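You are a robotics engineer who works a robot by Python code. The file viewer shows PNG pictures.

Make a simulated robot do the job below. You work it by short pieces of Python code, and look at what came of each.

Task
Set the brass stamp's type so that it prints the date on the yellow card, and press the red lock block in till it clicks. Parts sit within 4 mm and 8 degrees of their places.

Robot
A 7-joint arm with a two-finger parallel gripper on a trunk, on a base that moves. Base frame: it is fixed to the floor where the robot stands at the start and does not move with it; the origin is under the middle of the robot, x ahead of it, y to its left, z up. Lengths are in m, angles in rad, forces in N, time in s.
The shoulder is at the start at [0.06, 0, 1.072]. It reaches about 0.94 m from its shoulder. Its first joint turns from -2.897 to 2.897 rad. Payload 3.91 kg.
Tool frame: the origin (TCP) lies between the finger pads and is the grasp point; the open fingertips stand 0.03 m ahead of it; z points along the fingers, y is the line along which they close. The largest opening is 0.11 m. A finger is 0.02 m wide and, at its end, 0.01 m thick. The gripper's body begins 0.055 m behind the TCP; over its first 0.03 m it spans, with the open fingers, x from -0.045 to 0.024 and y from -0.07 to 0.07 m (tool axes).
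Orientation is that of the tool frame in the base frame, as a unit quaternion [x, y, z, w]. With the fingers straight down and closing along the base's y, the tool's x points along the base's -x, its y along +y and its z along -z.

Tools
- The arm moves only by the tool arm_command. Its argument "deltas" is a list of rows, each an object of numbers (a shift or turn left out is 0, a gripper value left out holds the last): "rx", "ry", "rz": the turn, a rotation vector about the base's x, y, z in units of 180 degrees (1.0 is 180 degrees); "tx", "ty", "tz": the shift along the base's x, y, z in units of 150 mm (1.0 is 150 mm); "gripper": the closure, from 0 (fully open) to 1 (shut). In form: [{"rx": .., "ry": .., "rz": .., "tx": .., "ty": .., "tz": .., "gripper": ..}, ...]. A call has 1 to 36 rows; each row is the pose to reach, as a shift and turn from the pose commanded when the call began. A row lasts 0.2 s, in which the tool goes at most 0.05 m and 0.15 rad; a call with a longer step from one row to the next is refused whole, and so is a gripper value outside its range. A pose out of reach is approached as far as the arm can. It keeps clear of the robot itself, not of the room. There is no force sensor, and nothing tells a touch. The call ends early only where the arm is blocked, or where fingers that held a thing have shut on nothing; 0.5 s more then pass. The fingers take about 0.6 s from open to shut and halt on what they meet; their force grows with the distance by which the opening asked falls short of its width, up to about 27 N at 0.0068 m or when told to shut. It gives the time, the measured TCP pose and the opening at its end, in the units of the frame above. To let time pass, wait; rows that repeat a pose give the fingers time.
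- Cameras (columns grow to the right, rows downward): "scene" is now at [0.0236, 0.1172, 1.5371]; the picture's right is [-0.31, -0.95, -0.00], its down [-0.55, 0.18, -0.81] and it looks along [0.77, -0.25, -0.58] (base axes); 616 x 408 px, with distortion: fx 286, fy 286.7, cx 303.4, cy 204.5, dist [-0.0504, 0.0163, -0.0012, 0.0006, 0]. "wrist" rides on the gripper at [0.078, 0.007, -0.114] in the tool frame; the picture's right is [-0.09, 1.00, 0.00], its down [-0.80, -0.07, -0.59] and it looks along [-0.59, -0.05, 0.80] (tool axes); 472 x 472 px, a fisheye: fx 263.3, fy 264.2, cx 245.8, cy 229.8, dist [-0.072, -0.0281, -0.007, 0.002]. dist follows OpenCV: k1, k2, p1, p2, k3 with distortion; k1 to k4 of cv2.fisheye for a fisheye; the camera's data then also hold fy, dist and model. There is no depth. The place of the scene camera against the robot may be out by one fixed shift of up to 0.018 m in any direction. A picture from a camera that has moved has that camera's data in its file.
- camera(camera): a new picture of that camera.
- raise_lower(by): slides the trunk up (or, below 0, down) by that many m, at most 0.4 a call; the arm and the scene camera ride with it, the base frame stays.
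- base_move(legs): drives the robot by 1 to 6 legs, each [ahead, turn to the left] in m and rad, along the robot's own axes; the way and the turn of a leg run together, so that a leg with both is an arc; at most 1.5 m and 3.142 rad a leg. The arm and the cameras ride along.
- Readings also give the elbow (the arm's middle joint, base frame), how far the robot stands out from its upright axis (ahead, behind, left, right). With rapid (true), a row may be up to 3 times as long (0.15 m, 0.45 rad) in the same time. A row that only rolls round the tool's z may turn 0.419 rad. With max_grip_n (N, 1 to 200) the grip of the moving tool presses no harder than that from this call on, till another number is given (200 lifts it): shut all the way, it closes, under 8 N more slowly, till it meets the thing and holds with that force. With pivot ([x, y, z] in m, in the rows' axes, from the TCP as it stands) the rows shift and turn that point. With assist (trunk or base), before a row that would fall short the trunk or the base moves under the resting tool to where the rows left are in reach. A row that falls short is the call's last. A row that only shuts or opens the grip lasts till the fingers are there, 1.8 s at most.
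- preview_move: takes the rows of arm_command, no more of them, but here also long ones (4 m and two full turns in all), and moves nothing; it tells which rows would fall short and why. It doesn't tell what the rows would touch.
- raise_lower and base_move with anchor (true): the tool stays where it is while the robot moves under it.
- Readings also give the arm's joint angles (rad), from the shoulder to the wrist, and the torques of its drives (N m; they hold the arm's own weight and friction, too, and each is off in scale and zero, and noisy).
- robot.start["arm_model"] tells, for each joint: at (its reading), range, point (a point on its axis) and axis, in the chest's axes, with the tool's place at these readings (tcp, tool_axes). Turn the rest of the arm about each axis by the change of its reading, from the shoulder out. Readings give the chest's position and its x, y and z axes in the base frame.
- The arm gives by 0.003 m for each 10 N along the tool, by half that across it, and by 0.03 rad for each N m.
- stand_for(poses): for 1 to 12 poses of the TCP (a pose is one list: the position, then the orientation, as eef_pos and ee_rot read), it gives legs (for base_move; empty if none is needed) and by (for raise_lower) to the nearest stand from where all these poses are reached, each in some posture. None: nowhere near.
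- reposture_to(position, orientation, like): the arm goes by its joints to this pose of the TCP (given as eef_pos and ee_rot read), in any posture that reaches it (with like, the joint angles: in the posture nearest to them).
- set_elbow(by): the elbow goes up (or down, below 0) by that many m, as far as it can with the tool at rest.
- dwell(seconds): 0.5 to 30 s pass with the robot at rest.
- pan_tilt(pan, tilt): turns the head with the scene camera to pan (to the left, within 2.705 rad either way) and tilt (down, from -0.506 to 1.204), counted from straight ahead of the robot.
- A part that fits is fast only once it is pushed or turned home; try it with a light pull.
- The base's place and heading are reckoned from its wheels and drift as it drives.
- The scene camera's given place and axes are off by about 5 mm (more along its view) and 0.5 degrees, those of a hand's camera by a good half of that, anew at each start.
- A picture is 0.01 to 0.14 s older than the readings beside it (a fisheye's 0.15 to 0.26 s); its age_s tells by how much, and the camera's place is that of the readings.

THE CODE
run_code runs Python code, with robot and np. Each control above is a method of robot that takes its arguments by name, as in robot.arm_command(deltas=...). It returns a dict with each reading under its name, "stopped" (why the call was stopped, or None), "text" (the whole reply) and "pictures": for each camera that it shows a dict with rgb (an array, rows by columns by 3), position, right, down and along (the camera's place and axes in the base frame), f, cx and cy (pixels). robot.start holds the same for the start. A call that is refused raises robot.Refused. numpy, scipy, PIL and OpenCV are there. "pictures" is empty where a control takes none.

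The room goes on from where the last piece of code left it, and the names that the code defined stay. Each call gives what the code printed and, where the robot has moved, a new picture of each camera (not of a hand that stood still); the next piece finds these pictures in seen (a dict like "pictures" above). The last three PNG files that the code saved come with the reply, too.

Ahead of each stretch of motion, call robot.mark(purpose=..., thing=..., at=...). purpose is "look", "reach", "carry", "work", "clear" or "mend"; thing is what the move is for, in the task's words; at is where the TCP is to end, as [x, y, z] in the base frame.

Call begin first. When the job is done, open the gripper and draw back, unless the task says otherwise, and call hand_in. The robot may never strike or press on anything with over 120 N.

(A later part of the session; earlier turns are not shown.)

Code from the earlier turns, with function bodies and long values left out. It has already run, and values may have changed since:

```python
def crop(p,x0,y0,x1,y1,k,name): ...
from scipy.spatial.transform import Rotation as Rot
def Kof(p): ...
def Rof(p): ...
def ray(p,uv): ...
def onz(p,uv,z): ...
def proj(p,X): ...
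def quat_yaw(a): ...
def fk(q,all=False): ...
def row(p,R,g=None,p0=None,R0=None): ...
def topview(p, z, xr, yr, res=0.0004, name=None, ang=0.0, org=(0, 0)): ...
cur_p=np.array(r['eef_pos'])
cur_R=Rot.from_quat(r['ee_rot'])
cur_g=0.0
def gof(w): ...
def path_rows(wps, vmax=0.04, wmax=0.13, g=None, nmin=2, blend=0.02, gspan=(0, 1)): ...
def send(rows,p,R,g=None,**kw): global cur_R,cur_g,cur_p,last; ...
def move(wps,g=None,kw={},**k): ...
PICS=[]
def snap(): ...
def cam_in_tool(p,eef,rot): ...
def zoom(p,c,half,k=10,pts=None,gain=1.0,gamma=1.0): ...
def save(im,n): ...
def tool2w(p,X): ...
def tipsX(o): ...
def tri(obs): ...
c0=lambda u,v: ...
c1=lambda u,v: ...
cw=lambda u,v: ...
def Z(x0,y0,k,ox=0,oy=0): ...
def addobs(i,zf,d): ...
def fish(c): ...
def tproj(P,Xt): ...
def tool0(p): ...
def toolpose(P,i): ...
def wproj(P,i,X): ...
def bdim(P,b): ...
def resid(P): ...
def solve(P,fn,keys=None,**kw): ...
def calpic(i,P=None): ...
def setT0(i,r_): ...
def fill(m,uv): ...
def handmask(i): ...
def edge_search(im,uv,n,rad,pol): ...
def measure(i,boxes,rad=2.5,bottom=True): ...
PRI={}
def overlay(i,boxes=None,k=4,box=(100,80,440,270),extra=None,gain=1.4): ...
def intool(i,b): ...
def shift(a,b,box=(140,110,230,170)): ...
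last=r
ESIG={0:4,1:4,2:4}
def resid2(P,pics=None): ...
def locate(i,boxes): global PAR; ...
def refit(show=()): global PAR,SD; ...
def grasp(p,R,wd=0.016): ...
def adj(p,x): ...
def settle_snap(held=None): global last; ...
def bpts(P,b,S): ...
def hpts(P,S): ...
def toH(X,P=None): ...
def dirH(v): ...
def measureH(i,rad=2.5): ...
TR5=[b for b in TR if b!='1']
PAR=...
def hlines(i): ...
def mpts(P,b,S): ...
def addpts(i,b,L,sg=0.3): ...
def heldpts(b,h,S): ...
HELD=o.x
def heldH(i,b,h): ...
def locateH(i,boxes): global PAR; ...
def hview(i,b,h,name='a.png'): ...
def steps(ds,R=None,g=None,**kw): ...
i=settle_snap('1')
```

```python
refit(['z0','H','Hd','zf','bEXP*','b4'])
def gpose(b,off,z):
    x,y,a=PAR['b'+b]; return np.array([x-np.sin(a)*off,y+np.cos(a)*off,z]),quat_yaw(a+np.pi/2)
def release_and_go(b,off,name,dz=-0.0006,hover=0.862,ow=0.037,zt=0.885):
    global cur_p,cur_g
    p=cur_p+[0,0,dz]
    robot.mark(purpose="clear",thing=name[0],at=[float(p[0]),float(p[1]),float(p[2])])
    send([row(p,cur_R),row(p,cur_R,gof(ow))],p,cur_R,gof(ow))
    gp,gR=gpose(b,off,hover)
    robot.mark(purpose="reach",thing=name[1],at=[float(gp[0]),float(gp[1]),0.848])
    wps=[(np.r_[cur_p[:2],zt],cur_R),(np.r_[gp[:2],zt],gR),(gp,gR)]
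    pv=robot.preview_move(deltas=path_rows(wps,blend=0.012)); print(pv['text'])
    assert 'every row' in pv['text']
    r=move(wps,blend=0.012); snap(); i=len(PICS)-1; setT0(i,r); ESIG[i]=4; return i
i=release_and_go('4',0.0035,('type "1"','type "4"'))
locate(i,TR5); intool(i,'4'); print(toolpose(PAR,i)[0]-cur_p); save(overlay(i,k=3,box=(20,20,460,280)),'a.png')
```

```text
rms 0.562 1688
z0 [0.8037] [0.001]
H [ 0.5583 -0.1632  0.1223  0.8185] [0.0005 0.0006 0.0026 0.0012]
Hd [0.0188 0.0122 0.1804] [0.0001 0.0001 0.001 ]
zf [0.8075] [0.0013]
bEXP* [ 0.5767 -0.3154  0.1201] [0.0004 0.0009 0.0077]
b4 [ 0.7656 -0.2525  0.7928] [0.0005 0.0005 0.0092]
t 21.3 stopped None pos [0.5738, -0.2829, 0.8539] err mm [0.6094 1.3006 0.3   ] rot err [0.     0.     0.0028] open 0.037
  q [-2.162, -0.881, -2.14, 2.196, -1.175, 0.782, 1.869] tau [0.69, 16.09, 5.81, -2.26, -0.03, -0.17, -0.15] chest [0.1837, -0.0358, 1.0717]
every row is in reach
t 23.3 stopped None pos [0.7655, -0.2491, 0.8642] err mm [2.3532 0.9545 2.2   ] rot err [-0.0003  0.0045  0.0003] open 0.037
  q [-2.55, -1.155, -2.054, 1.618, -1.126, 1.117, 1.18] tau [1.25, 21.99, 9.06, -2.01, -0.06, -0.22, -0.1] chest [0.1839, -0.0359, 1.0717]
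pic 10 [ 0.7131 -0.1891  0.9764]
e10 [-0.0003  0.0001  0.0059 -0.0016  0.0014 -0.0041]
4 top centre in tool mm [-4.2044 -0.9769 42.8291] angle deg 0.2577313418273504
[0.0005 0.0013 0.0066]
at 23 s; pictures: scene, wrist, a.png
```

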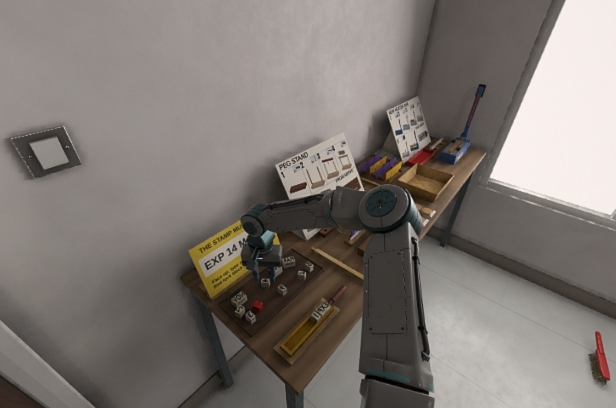

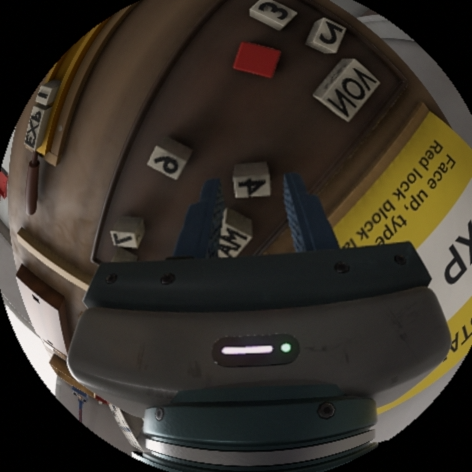

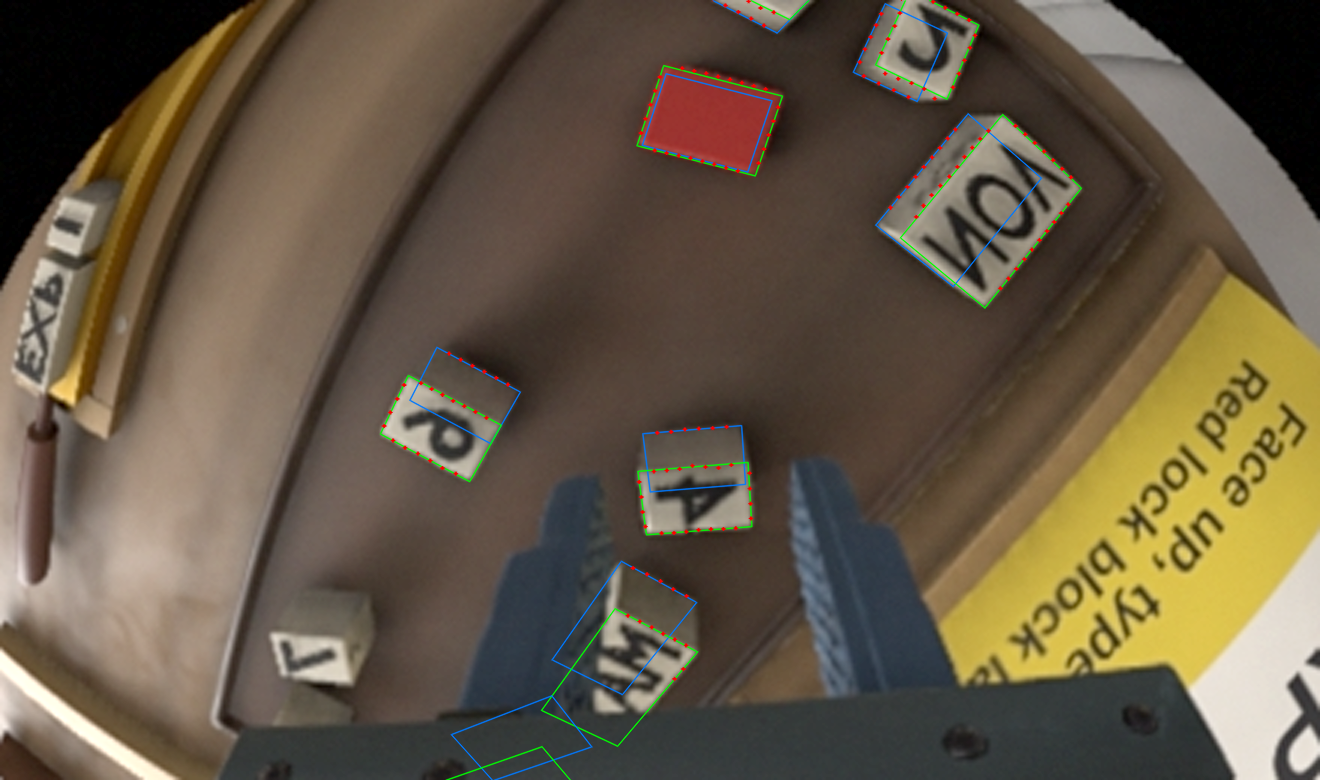

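```python
ESIG[10]=6; refit(['ct','cr','z0','b4','rdim','bred'])
gp,gR=gpose('4',0.0033,0.8470); gp[:2]-=[0.0006,0.0008]
r=grasp(gp,gR)
def after_grasp(b,boxes):
    snap(); i=len(PICS)-1; setT0(i,last); ESIG[i]=1.5; PICS[i]['held']=b
    locate(i,[x for x in boxes if x!=b]); intool(i,b)
    t,R=toolpose(PAR,i); h=np.r_[R.inv().apply(bpts(PAR,b,(0,0,1))[0]-t),0]; h[1]=0.0001
    ex=[tproj(PAR,heldpts(b,h,[(-1,-1,t),(-1,1,t),(1,1,t),(1,-1,t),(-1,-1,t)])) for t in(0,1)]
    save(overlay(i,k=3,box=(20,20,460,280),extra=ex),'a.png'); return h
HELD=after_grasp('4',TR5)
```

```text
rms 0.562 1865
ct [-0.0023 -0.004   0.0006] [0.0005 0.0004 0.001 ]
cr [ 0.0023 -0.0028  0.0051] [0.0016 0.0016 0.0025]
z0 [0.8038] [0.0009]
b4 [ 0.7657 -0.2525  0.7914] [0.0005 0.0005 0.008 ]
rdim [0.024  0.0198 0.0197] [0.0002 0.0001 0.0002]
bred [ 0.7125 -0.1854  0.4253] [0.0005 0.0005 0.008 ]
t 24.8 stopped None pos [0.7639, -0.2493, 0.8477] err mm [1.1712 1.6921 0.7   ] rot err [ 0.0015  0.0037 -0.002 ] open 0.0232
  q [-2.553, -1.175, -2.072, 1.618, -1.147, 1.094, 1.189] tau [1.36, 20.69, 8.23, -2.81, -0.05, -0.1, -0.15] chest [0.1838, -0.0358, 1.0717]
pic 11 [ 0.7133 -0.191   0.9621]
e11 [-0.0002 -0.0003 -0.0001 -0.0011  0.0012  0.0004]
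4 top centre in tool mm [-3.2593  0.4539 21.7345] angle deg 0.03881542740760249
at 25 s; pictures: scene, wrist, a.png
```

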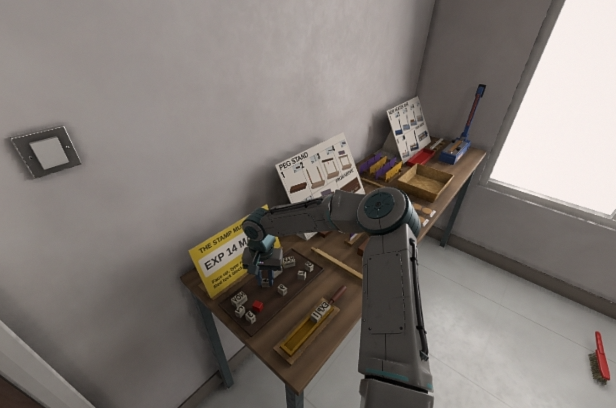

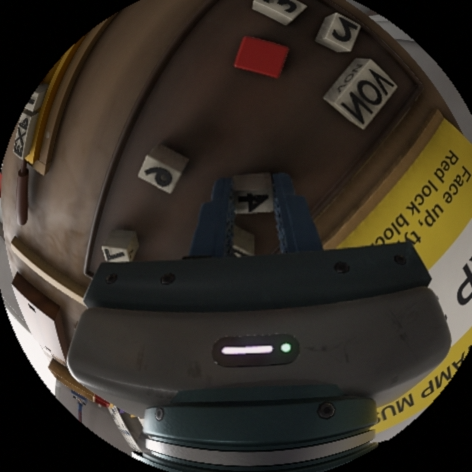

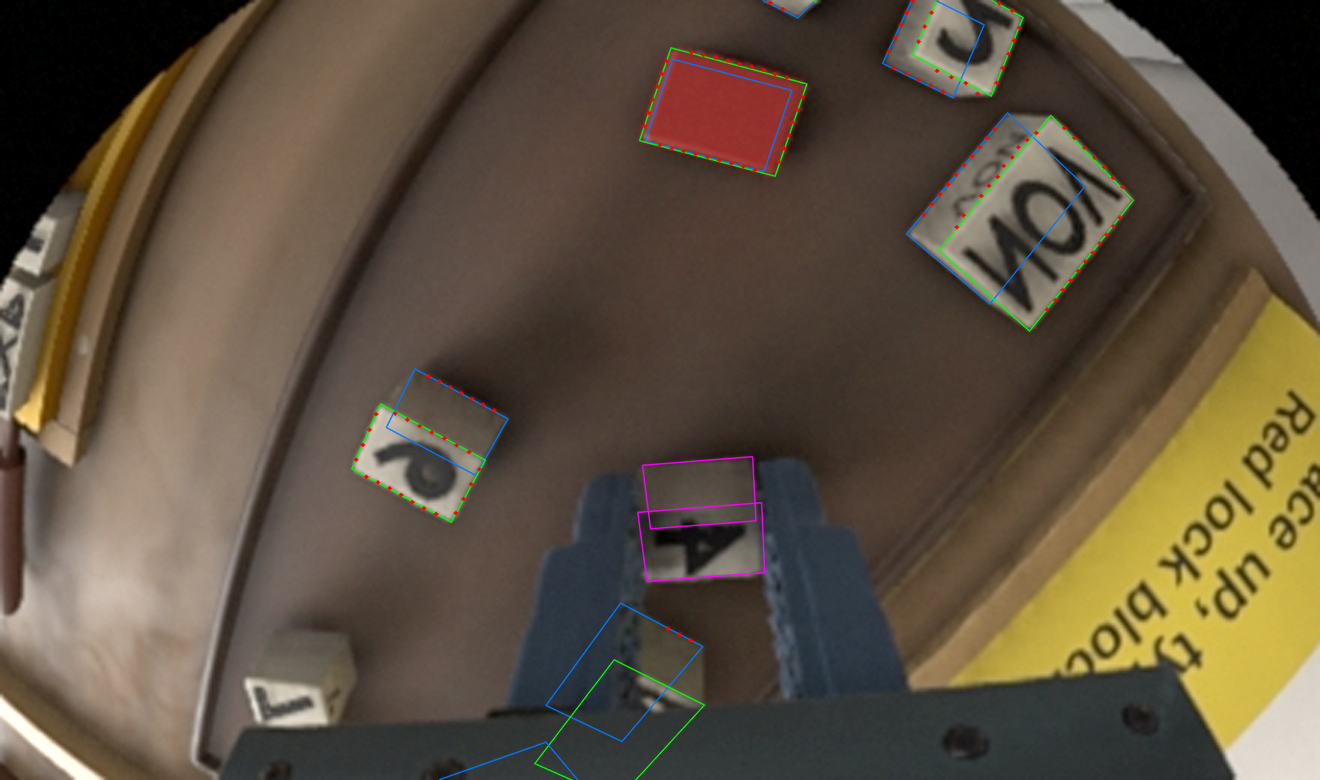

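```python
def fromH(v): x,y,a,z=PAR['H']; return np.array([x,y,z])+dirH(np.array(v)/1000)
def placed(b,l):
    PAR['b'+b+'*']=np.r_[fromH([0,l,0])[:2],PAR['H'][2]]; PRI['b'+b+'*']=(PAR['b'+b+'*'].copy(),np.array([.002,.002,.02]))
def carry(b,h,l,name,zb=2.5,zt=0.890,via=None):
    R=quat_yaw(np.pi/2+PAR['H'][2]+0.001)
    tp=fromH([0,l,zb])-R.apply(heldpts(b,h,(0,0,0))[0])-np.array([0,0.0007,-0.0004])
    robot.mark(purpose="carry",thing=name,at=[float(tp[0]),float(tp[1]),float(tp[2]-0.013)])
    wps=[(np.r_[cur_p[:2],zt],cur_R)]+(via or [])+[(np.r_[tp[:2]+dirH([0,0.003,0])[:2],zt],R),(tp+[0,0,0.012],R)]
    rows=path_rows(wps,blend=0.012)+[row(tp+[0,0,0.004],R),row(tp,R)]
    pv=robot.preview_move(deltas=rows); assert 'every row' in pv['text'],pv['text']
    send(rows,tp,R); return settle_snap(b)
TRa=[b for b in TR5 if b!='4']
i=carry('4',HELD,-101,'type "4"')
locateH(i,TRa+['EXP*']); heldH(i,'4',HELD); hview(i,'4',HELD)
```

```text
t 27.2 stopped None pos [0.5717, -0.2617, 0.8642] err mm [ 1.5411 -0.8106 -0.8315] rot err [-0.0015  0.0013  0.0026] open 0.0227
  q [-2.18, -0.841, -2.117, 2.241, -1.155, 0.77, 1.918] tau [0.64, 15.6, 5.82, -2.11, -0.15, -0.25, -0.18] chest [0.1837, -0.0358, 1.0717]
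pic 12 [ 0.5667 -0.1816  0.9782]
T0 [ 0.5704 -0.2605  0.8645] rot err [-0.0006  0.0001  0.0036] tau [1.14, 15.88, 5.67, -2.95, -0.06, -0.18, -0.19]
e12 [-0.0003 -0.0005 -0.0005 -0.0001  0.0024  0.0003] seen-cmd mm [-0.0049 -0.1139 -1.0516] [-0.0007  0.0025  0.004 ]
bottom centre [  -0.2029 -101.8231    1.8495] top centre [  -0.1467 -101.8149   23.842 ] yaw deg 0.2855973292298975 right bottom edge l -109.86601046413391
at 28 s; pictures: scene, wrist, a.png
```

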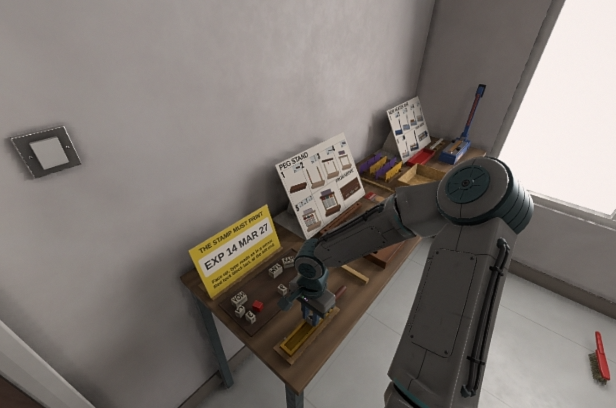

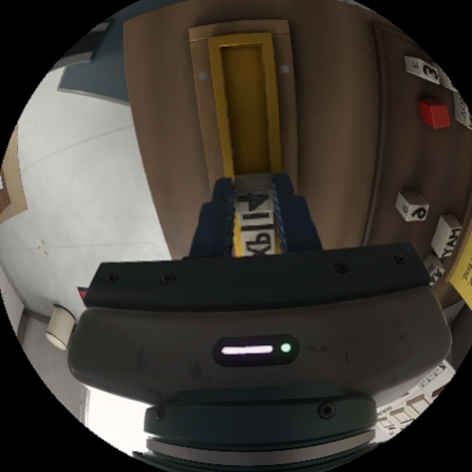

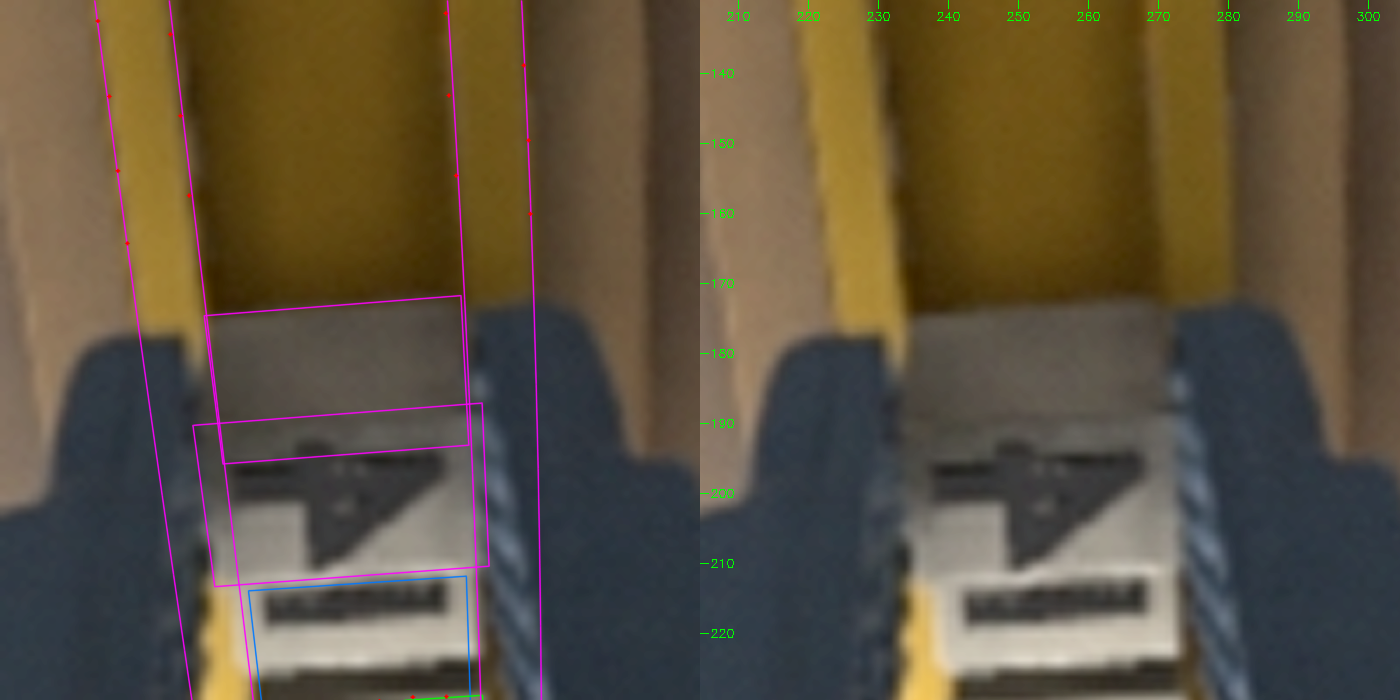

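```python
print('EXP in H',toH(bpts(PAR,'EXP*',[(0,1,1),(0,-1,1),(0,1,0)]))*1000)
r=steps([(0.2,0,-2.5),(0.2,0,-6.5),(0.2,-0.5,-11.2)])
if r['eef_pos'][2]-cur_p[2]<0.0025:
    r=steps([(0,-3,-0.2),(0,-6,-0.4),(0,-8,-0.6)])
i=settle_snap('4'); locateH(i,TRa+['EXP*']); heldH(i,'4',HELD); hview(i,'4',HELD)
```

```text
EXP in H [[  -0.2759 -133.2778   11.0222]
 [  -0.3658 -173.3918   11.0222]
 [  -0.2759 -133.2778  -10.9704]]
t 28.7 stopped None pos [0.57, -0.2614, 0.8535] err mm [-0.4184 -0.0387 -0.3315] rot err [-0.0015  0.0013  0.0026] open 0.0227
  q [-2.197, -0.859, -2.145, 2.241, -1.187, 0.754, 1.939] tau [0.81, 16.04, 5.96, -2.41, -0.06, -0.22, -0.11] chest [0.1838, -0.0359, 1.0717]
t 29.5 stopped None pos [0.5716, -0.2676, 0.8523] err mm [ 0.2048  1.7014 -0.9315] rot err [0.0013 0.0015 0.0026] open 0.0227
  q [-2.189, -0.869, -2.149, 2.225, -1.183, 0.761, 1.916] tau [2.01, 16.46, 6.18, -2.85, -0.18, -0.03, -0.22] chest [0.1837, -0.0356, 1.0717]
pic 13 [ 0.5679 -0.1889  0.9659]
T0 [ 0.5712 -0.2676  0.8526] rot err [0.0017 0.0003 0.0033] tau [0.92, 15.91, 5.86, -3.42, -0.31, -0.05, -0.23]
e13 [-0.0003 -0.0002 -0.0007  0.0002 -0.0002 -0.0005] seen-cmd mm [-0.4936  1.4548 -1.4013] [0.002  0.     0.0028]
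bottom centre [  -0.1792 -108.6049  -10.3075] top centre [  -0.1839 -108.6478   11.685 ] yaw deg 0.22028498769090848 right bottom edge l -116.64775278562237
at 30 s; pictures: scene, wrist, a.png
```

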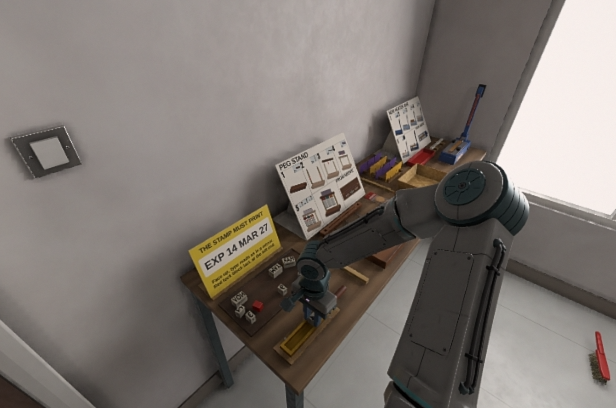

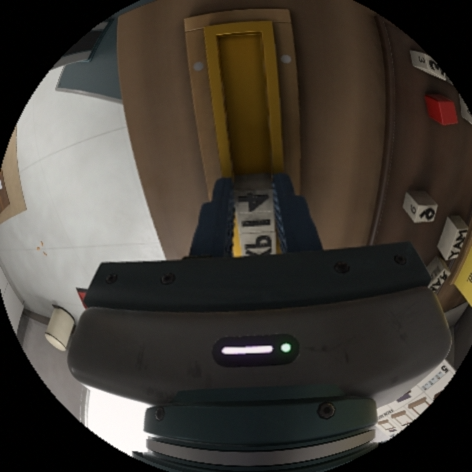

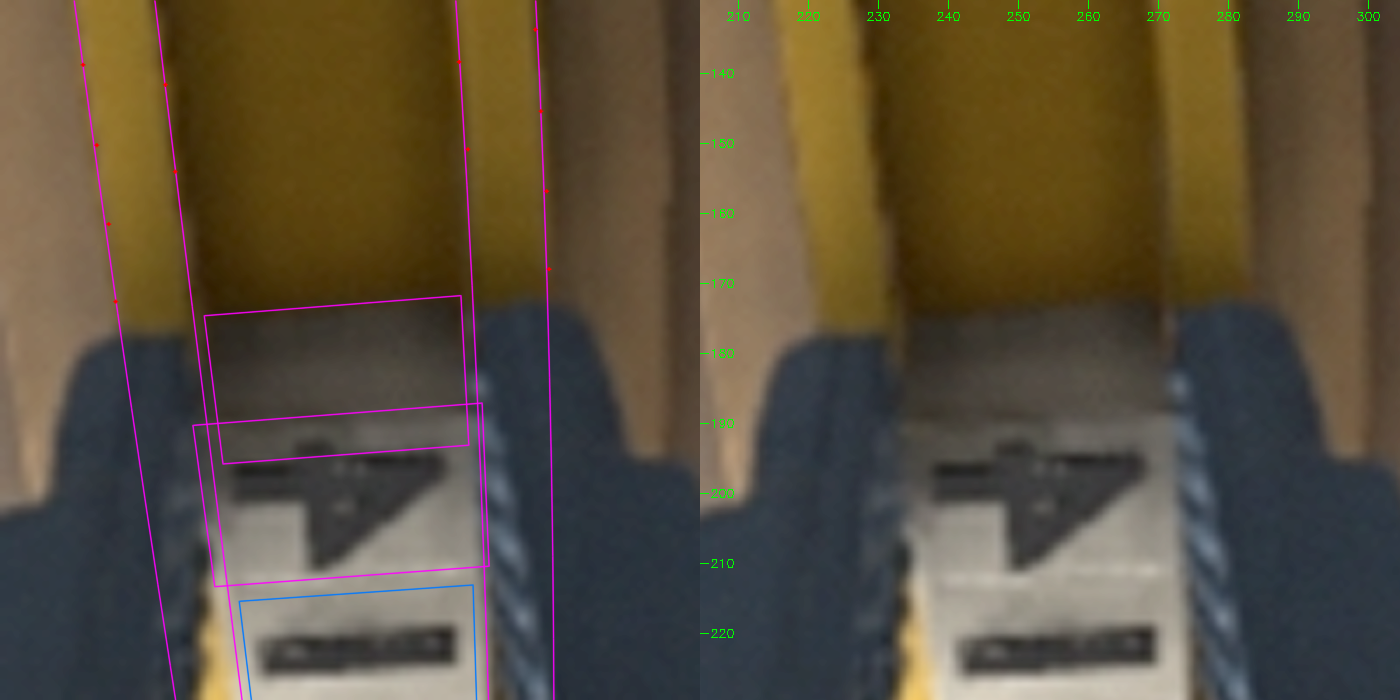

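```python
placed('1',-124.6); placed('4',-108.6); ESIG[13]=2
i=release_and_go('MAR',0.0,('type "4"','type "MAR"'),dz=0.0)
ESIG[i]=6; locate(i,TRa); intool(i,'MAR'); print(toolpose(PAR,i)[0]-cur_p); save(overlay(i,k=3,box=(20,20,460,280)),'a.png')
```

```text
t 30.8 stopped None pos [0.5713, -0.2693, 0.8515] err mm [-0.0952  0.0014 -1.7315] rot err [ 0.0013  0.0015 -0.0059] open 0.0372
  q [-2.189, -0.867, -2.149, 2.224, -1.18, 0.761, 1.922] tau [0.45, 16.12, 6.25, -2.14, -0.02, -0.2, -0.14] chest [0.1838, -0.0357, 1.0717]
every row is in reach
t 33.1 stopped None pos [0.7862, -0.362, 0.8616] err mm [ 0.7477  0.4493 -0.4   ] rot err [0.0033 0.0022 0.0014] open 0.0372
  q [-2.55, -1.19, -2.173, 1.312, -0.991, 1.147, 2.039] tau [0.62, 24.09, 7.57, -3.5, -0.03, -0.3, -0.23] chest [0.1837, -0.0359, 1.0722]
pic 14 [ 0.8233 -0.2925  0.9758]
e14 [-0.0001  0.0003  0.0002  0.0039  0.0025  0.0006]
MAR top centre in tool mm [-1.7847  0.8515 36.0943] angle deg -0.07682442335833929
[ 0.0001  0.0017 -0.0001]
at 33 s; pictures: scene, wrist, a.png
```

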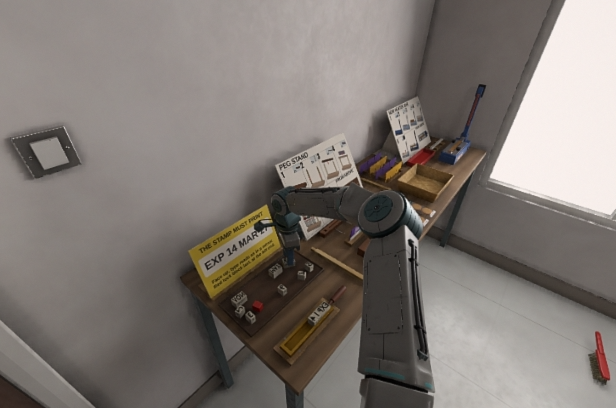

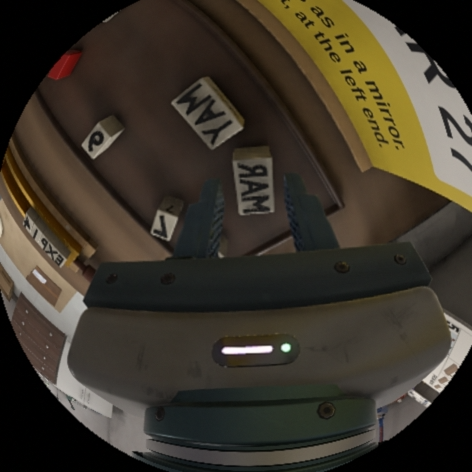

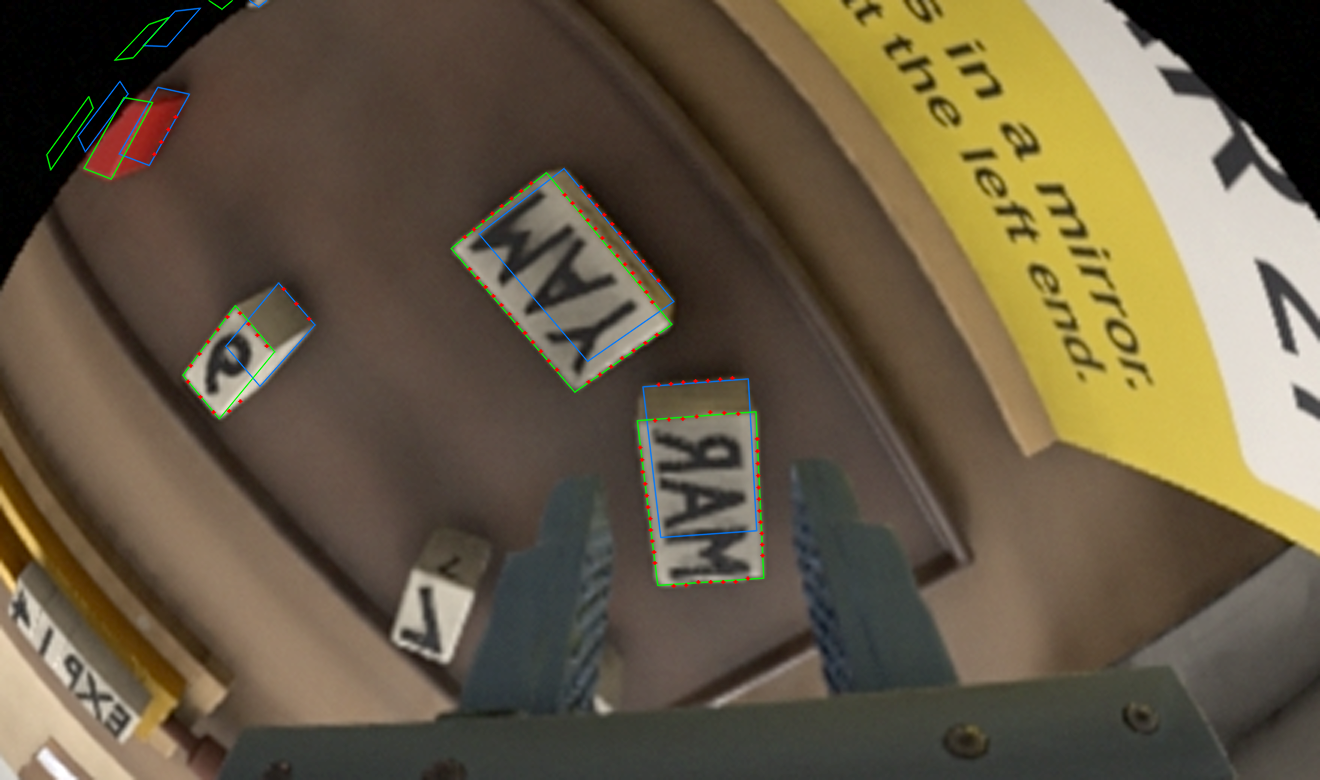

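```python
zo=Z(20,20,3); zt=PAR['z0'][0]+PAR['dim'][3]
X=onz(calpic(14),[zo(414,567),zo(475,590),zo(390,642),zo(447,667)],zt); d=X[2:].mean(0)-X[:2].mean(0)
PAR['b7']=np.r_[X.mean(0)[:2],np.arctan2(d[1],d[0])]; print(PAR['b7'],np.linalg.norm(d))
TRa=TRa+['7']; measure(14,TRa); measure(10,TRa+['4'],3.5); refit(['bMAR','b7','zf','H','bEXP*'])
gp,gR=gpose('MAR',0.0,0.8475); gp[:2]-=[0.0002,0.0009]
r=grasp(gp,gR); HELD=after_grasp('MAR',TRa)
```

```text
[ 0.7129 -0.3574 -2.5332] 0.025401012497248025
rms 0.576 2454
bMAR [ 0.7853 -0.3623 -0.4109] [0.0005 0.0006 0.0057]
b7 [ 0.713  -0.357  -2.5399] [0.0004 0.0005 0.0167]
zf [0.8076] [0.0012]
H [ 0.5584 -0.1629  0.1221  0.8183] [0.0004 0.0005 0.0024 0.0011]
bEXP* [ 0.5768 -0.3153  0.1192] [0.0003 0.0008 0.006 ]
t 34.6 stopped None pos [0.7852, -0.363, 0.8473] err mm [ 0.1377  0.1955 -0.2   ] rot err [ 0.0033  0.0022 -0.0005] open 0.0233
  q [-2.55, -1.208, -2.185, 1.318, -1.005, 1.124, 2.046] tau [0.62, 22.91, 7.51, -4.08, -0.02, -0.16, -0.12] chest [0.1837, -0.0358, 1.0721]
pic 15 [ 0.8221 -0.2949  0.9623]
e15 [-0.001   0.0003 -0.0001  0.     -0.0018  0.0002]
MAR top centre in tool mm [ 0.3074  1.6993 21.5822] angle deg 0.09331073667650099
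at 35 s; pictures: scene, wrist, a.png
```

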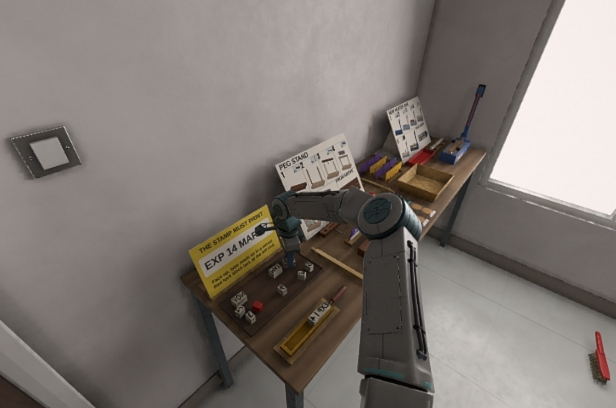

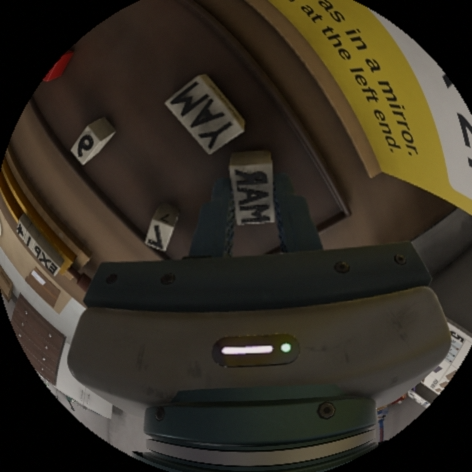

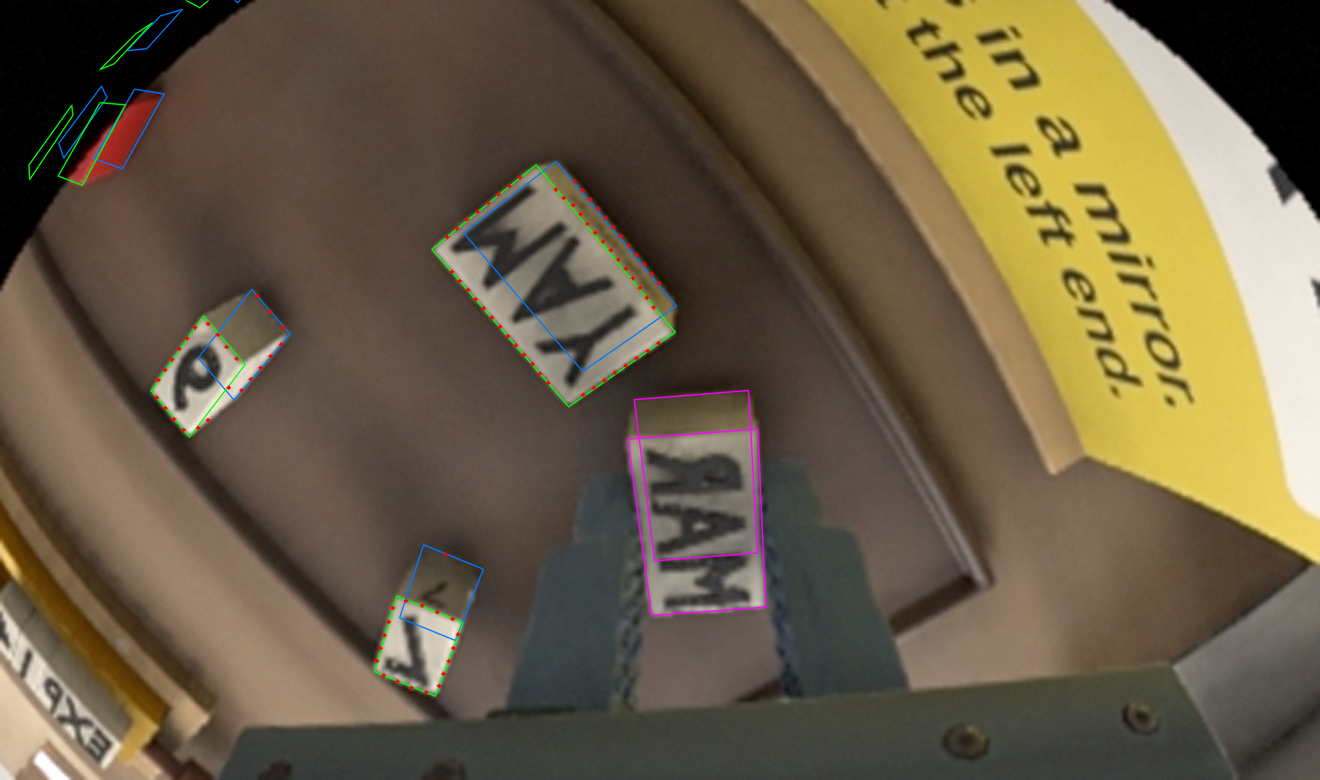

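```python
TRb=[b for b in TRa if b!='MAR']
i=carry('MAR',HELD,-77.3,'type "MAR"')
locateH(i,TRb); heldH(i,'MAR',HELD); hview(i,'MAR',HELD)
```

```text
t 37.4 stopped None pos [0.5678, -0.239, 0.8636] err mm [ 0.0268  1.6142 -1.1634] rot err [ 0.0002 -0.0028 -0.0014] open 0.0225
  q [-2.176, -0.869, -2.063, 2.285, -1.216, 0.799, 2.028] tau [1.09, 15.44, 6.16, -2.11, -0.1, -0.22, -0.09] chest [0.1838, -0.0358, 1.0721]
pic 16 [ 0.5633 -0.1602  0.978 ]
T0 [ 0.5672 -0.2391  0.8642] rot err [-0.0002 -0.0032 -0.0025] tau [1.2, 15.37, 6.06, -2.26, 0.04, -0.2, -0.21]
e16 [ 0.0003 -0.0002 -0.0002 -0.      0.0009 -0.0002] seen-cmd mm [-0.2229  1.3458 -0.8292] [-0.0002 -0.0023 -0.0027]
bottom centre [ -0.042  -76.6551   2.071 ] top centre [ -0.0924 -76.6435  24.0752] yaw deg -0.0980706516456847 right bottom edge l -96.74639658093133
at 38 s; pictures: scene, wrist, a.png
```

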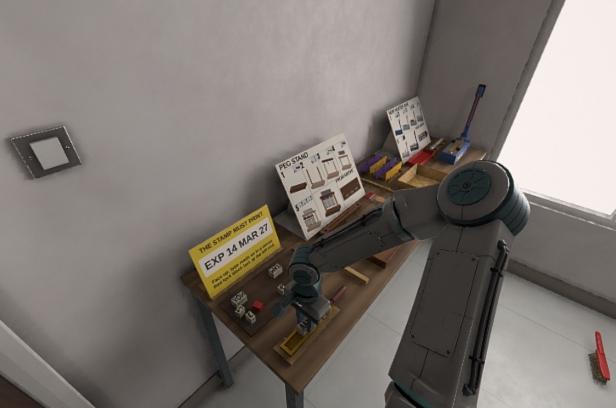

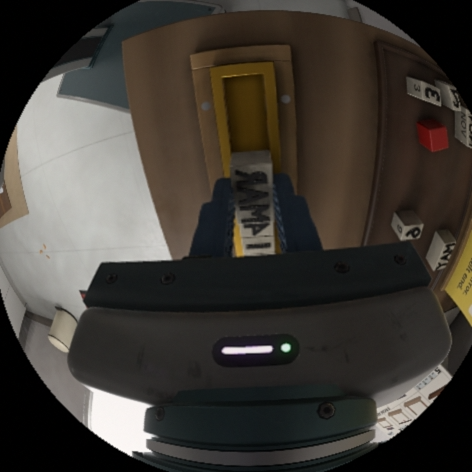

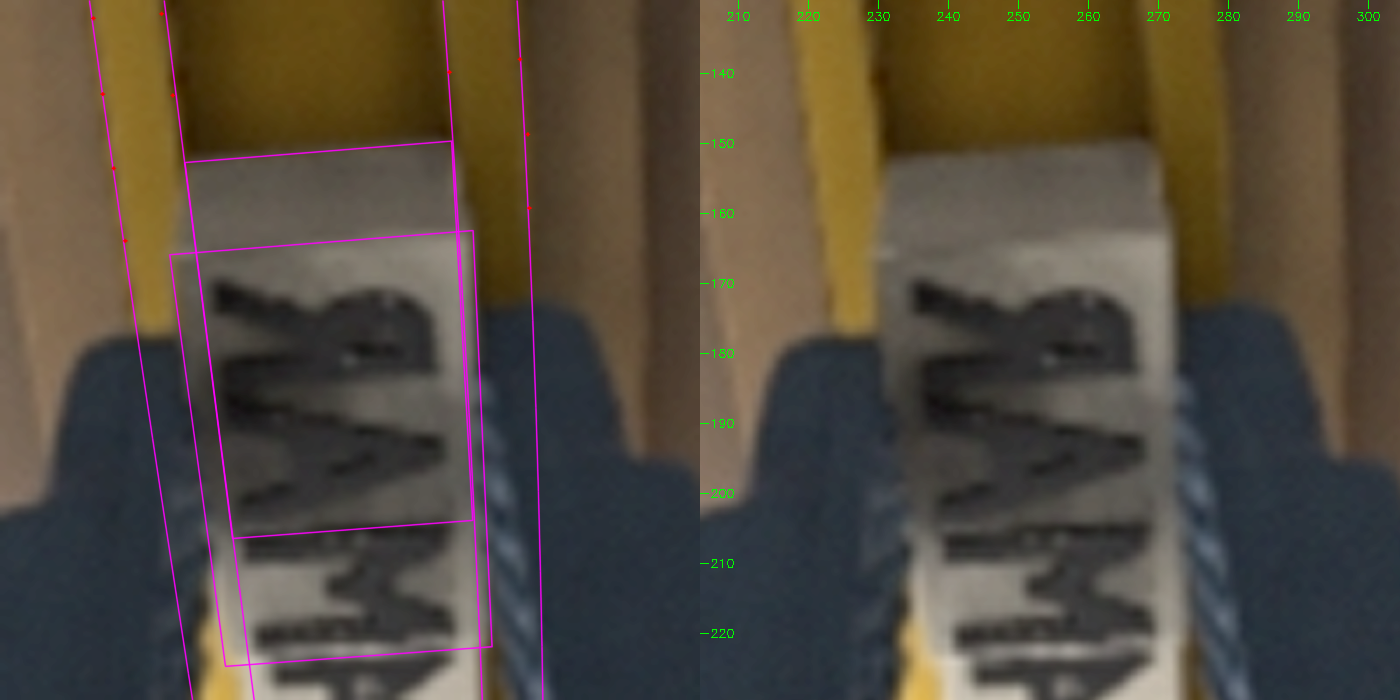

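```python
r=steps([(0,0,-2.5),(0,-0.3,-7),(0,-1.0,-11.6)])
if r['eef_pos'][2]-cur_p[2]<0.0025:
    r=steps([(0,-2.5,-0.3),(0,-4,-0.5)])
i=settle_snap('MAR'); locateH(i,TRb); heldH(i,'MAR',HELD); hview(i,'MAR',HELD); ESIG[i]=2
```

```text
t 38.9 stopped None pos [0.5679, -0.24, 0.8543] err mm [0.005  1.6067 1.1366] rot err [ 0.0002 -0.0028 -0.0014] open 0.0225
  q [-2.196, -0.888, -2.094, 2.281, -1.251, 0.785, 2.051] tau [0.37, 15.48, 5.87, -2.39, -0.02, -0.12, -0.25] chest [0.1837, -0.0357, 1.0721]
t 39.4 stopped None pos [0.5682, -0.2443, 0.8529] err mm [-0.1821  1.277   0.2366] rot err [ 0.0002 -0.0028 -0.0014] open 0.0225
  q [-2.19, -0.892, -2.094, 2.274, -1.248, 0.789, 2.039] tau [0.93, 15.1, 6.18, -2.44, 0.06, -0.06, -0.25] chest [0.1837, -0.0358, 1.0721]
pic 17 [ 0.5646 -0.1645  0.9653]
T0 [ 0.5679 -0.2437  0.8524] rot err [-0.0011 -0.0032 -0.0022] tau [0.99, 15.78, 6.26, -1.77, -0.03, -0.16, -0.19]
e17 [ 0.0004  0.0001  0.0001  0.0006  0.0004 -0.0007] seen-cmd mm [-0.0665  1.9889 -0.1833] [-0.0005 -0.0028 -0.003 ]
bottom centre [  0.2095 -81.0512  -9.3831] top centre [  0.1501 -81.0318  12.6211] yaw deg -0.11371312594190977 right bottom edge l -101.14243057831038
at 40 s; pictures: scene, wrist, a.png
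```

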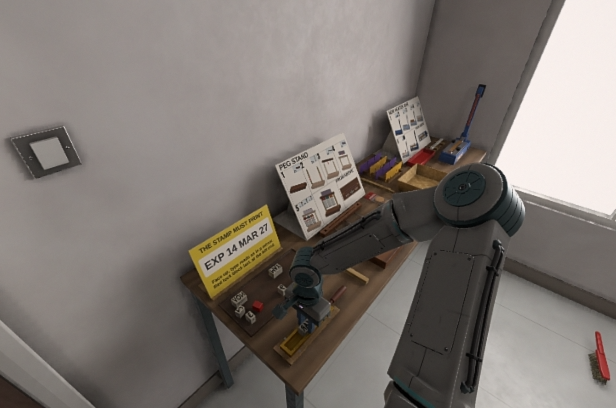

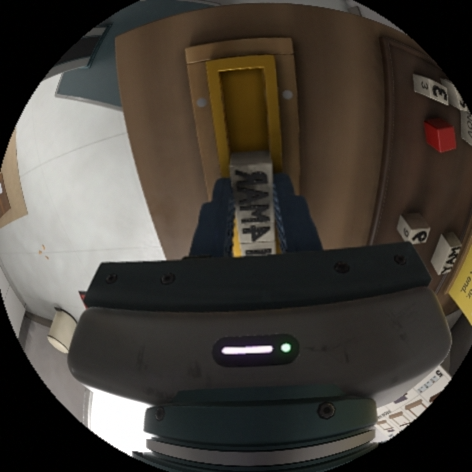

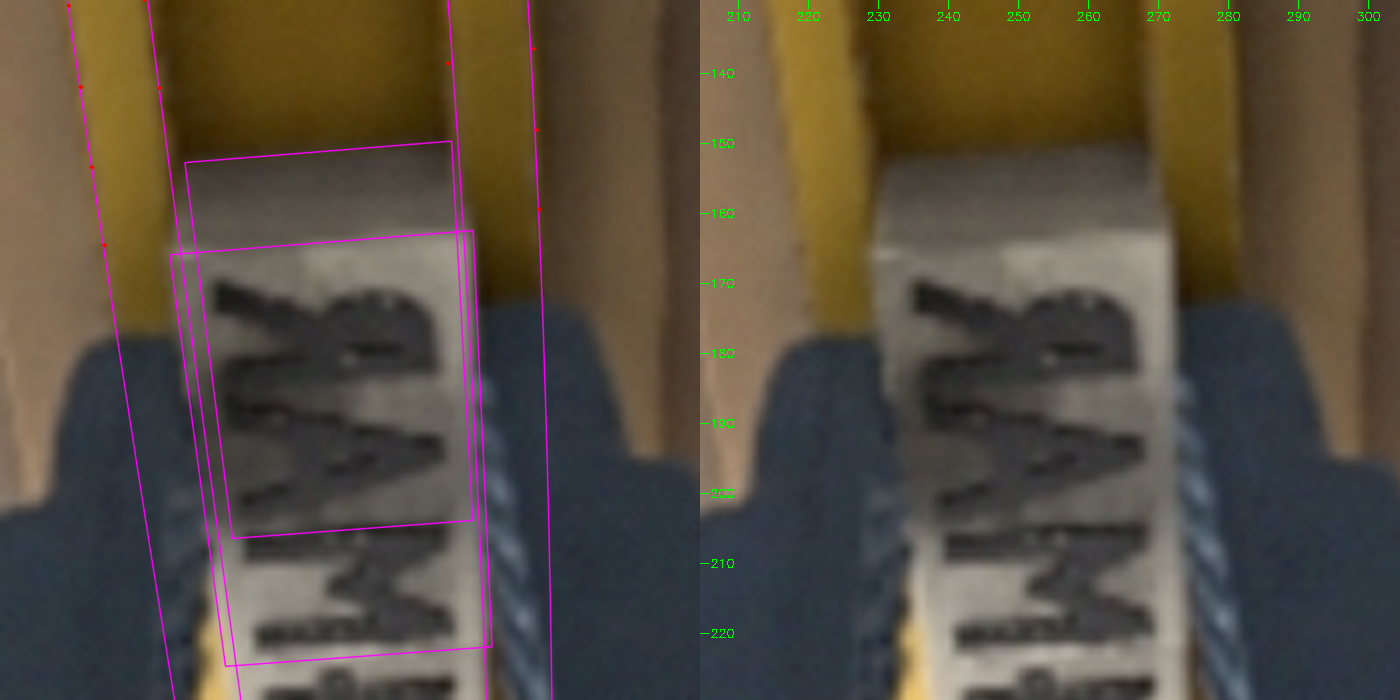

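```python
placed('MAR',-81.0)
gp,gR=gpose('2',0.0033,0.848); print(gp,PAR['b2'])
pv=robot.preview_move(deltas=path_rows([(np.r_[cur_p[:2],0.885],cur_R),(np.r_[gp[:2],0.885],gR),(gp,gR)])); print('A',pv['text'])
gB=quat_yaw(PAR['b2'][2]-np.pi/2); RB=quat_yaw(PAR['H'][2]-np.pi/2); tp=fromH([0,-47,35])
g7,R7=gpose('7',0.0033,0.848); RA=quat_yaw(PAR['H'][2]+np.pi/2); t7=fromH([0,-31,35])
up=lambda p:np.r_[p[:2],0.89]
seq=[(up(cur_p),cur_R),(up(gp),gB),(gp,gB),(up(gp),gB),(up(tp),RB),(tp,RB),(up(tp),RB),(up(g7),R7),(g7,R7),(up(g7),R7),(up((g7+t7)/2),quat_yaw(3.5)),(up(t7),RA),(t7,RA)]
pv=robot.preview_move(deltas=[row(*x) for x in seq]); print('B',pv['text'])
# finger clearance round the "2"
from scipy.spatial import distance
def clearance(gp,gR,o,boxes):
    F=np.array([[x,sg*y,0.03] for sg in(-1,1) for x in np.linspace(-.01,.01,11) for y in np.linspace(o/2,o/2+.01,5)]); Fw=(gp+gR.apply(F))[:,:2]
    for b in boxes:
        x,y,a=PAR['b'+b]; d=bdim(PAR,b); q=(Fw-[x,y])@np.array([[np.cos(a),-np.sin(a)],[np.sin(a),np.cos(a)]])
        print(b,round(1000*np.linalg.norm(np.maximum(np.abs(q)-d[:2]/2,0),axis=1).min(),1),end='; ')
    print()
clearance(gp,gB,0.037,['NOV','3','red'])
topview(calpic(3),0.804,(0.66,0.82),(-0.22,-0.09),0.0002,'a.png');
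```

```text
[ 0.734 -0.137  0.848] [ 0.7309 -0.1382 -1.2161]
A would fall short: row 12, 13, 14 (row 12: joint 1, 7 at its end (1 is at the shoulder); short by 0.018 m and 0.122 rad; another posture of the arm reaches the last pose; with assist the robot looks for a place from which the rows are in reach)
B would fall short: row 8, 9, 10, 11 (row 8: joint 3, 7 at its end (1 is at the shoulder); short by 0.036 m and 0.995 rad; another posture of the arm reaches the last pose; with assist the robot looks for a place from which the rows are in reach)
NOV 1.9; 3 20.6; red 15.4;
at 40 s; pictures: scene, wrist, a.png
```

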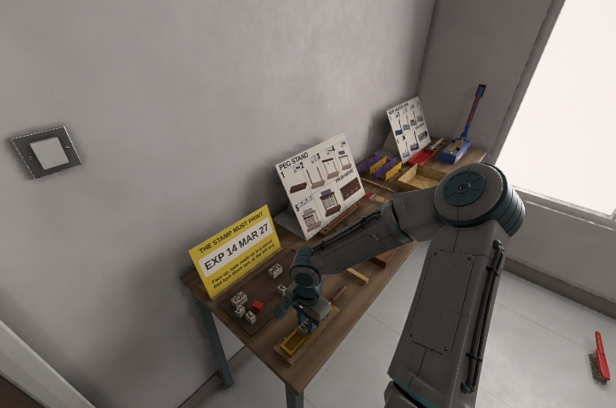

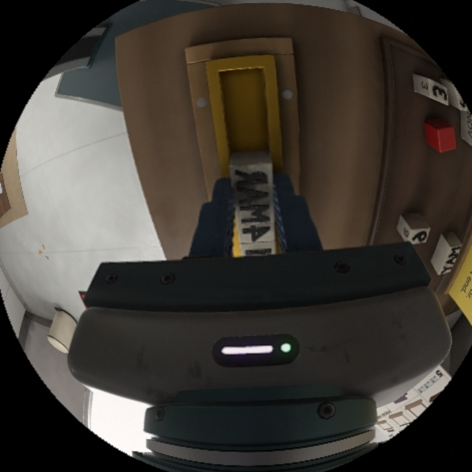

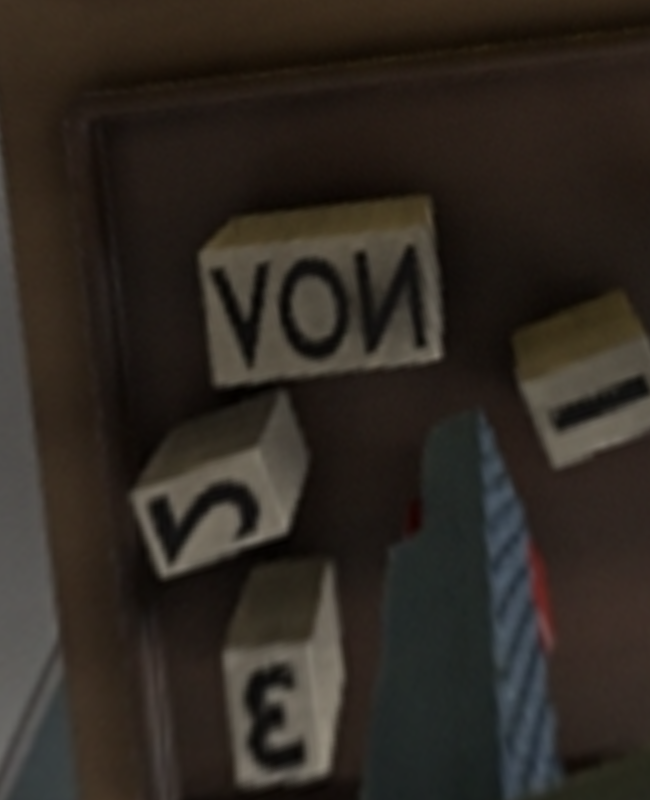

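```python
FLIP=-1
def heldpts(b,h,S):
    S=np.atleast_2d(np.array(S,float)); d=bdim(PAR,b)
    return h[:3]+Rot.from_rotvec([0,h[3],0]).apply(np.stack([FLIP*S[:,1]*d[1]/2,FLIP*S[:,0]*d[0]/2,(1-S[:,2])*d[2]],1))
def gpose(b,off,z):
    x,y,a=PAR['b'+b]; return np.array([x-np.sin(a)*off,y+np.cos(a)*off,z]),quat_yaw(a+FLIP*np.pi/2)
WM=0.26
def release_and_go(b,off,name,dz=-0.0006,hover=0.862,ow=0.037,zt=0.885):
    global WM
    p=cur_p+[0,0,dz]
    robot.mark(purpose="clear",thing=name[0],at=[float(p[0]),float(p[1]),float(p[2])])
    send([row(p,cur_R,gof(ow))],p,cur_R,gof(ow))
    gp,gR=gpose(b,off,hover)
    robot.mark(purpose="reach",thing=name[1],at=[float(gp[0]),float(gp[1]),0.848])
    wps=[(np.r_[cur_p[:2],zt],cur_R),(np.r_[gp[:2],zt],gR),(gp,gR)]
    pv=robot.preview_move(deltas=path_rows(wps,blend=0.012,wmax=WM)); print(pv['text'])
    assert 'every row' in pv['text']
    try: r=move(wps,blend=0.012,wmax=WM)
    except robot.Refused as e:
        print('refused',e); WM=0.14; r=move(wps,blend=0.012,wmax=WM)
    snap(); i=len(PICS)-1; setT0(i,r); ESIG[i]=6; return i
i=release_and_go('2',0.0027,('type "MAR"','type "2"'),dz=0.0,ow=0.033)
locate(i,TRb); intool(i,'2'); print(toolpose(PAR,i)[0]-cur_p); save(overlay(i,k=3,box=(20,20,460,280)),'a.png')
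```

```text
t 40.5 stopped None pos [0.5682, -0.2443, 0.8528] err mm [-0.1821  1.277   0.1366] rot err [-0.0013 -0.0015 -0.0014] open 0.033
  q [-2.19, -0.892, -2.094, 2.274, -1.25, 0.789, 2.039] tau [1.01, 15.35, 6.13, -2.11, 0.0, -0.15, -0.11] chest [0.1837, -0.0358, 1.0721]
every row is in reach
refused row 2 steps farther than a row can; nothing moved
t 44.2 stopped None pos [0.7344, -0.1371, 0.8612] err mm [ 0.9739  0.1276 -0.8   ] rot err [ 0.      0.     -0.0007] open 0.033
  q [-2.594, -1.211, -1.902, 1.845, -1.288, 1.173, 0.41] tau [1.25, 20.01, 9.52, -1.53, -0.02, -0.23, -0.15] chest [0.1836, -0.0356, 1.072]
pic 18 [ 0.657  -0.1578  0.9765]
e18 [ 0.0015 -0.0013 -0.0006 -0.0015  0.0084 -0.0006]
2 top centre in tool mm [ 3.7071  1.3312 35.6506] angle deg -179.9028097813971
[ 0.0017 -0.0008 -0.0006]
at 44 s; pictures: scene, wrist, a.png
```

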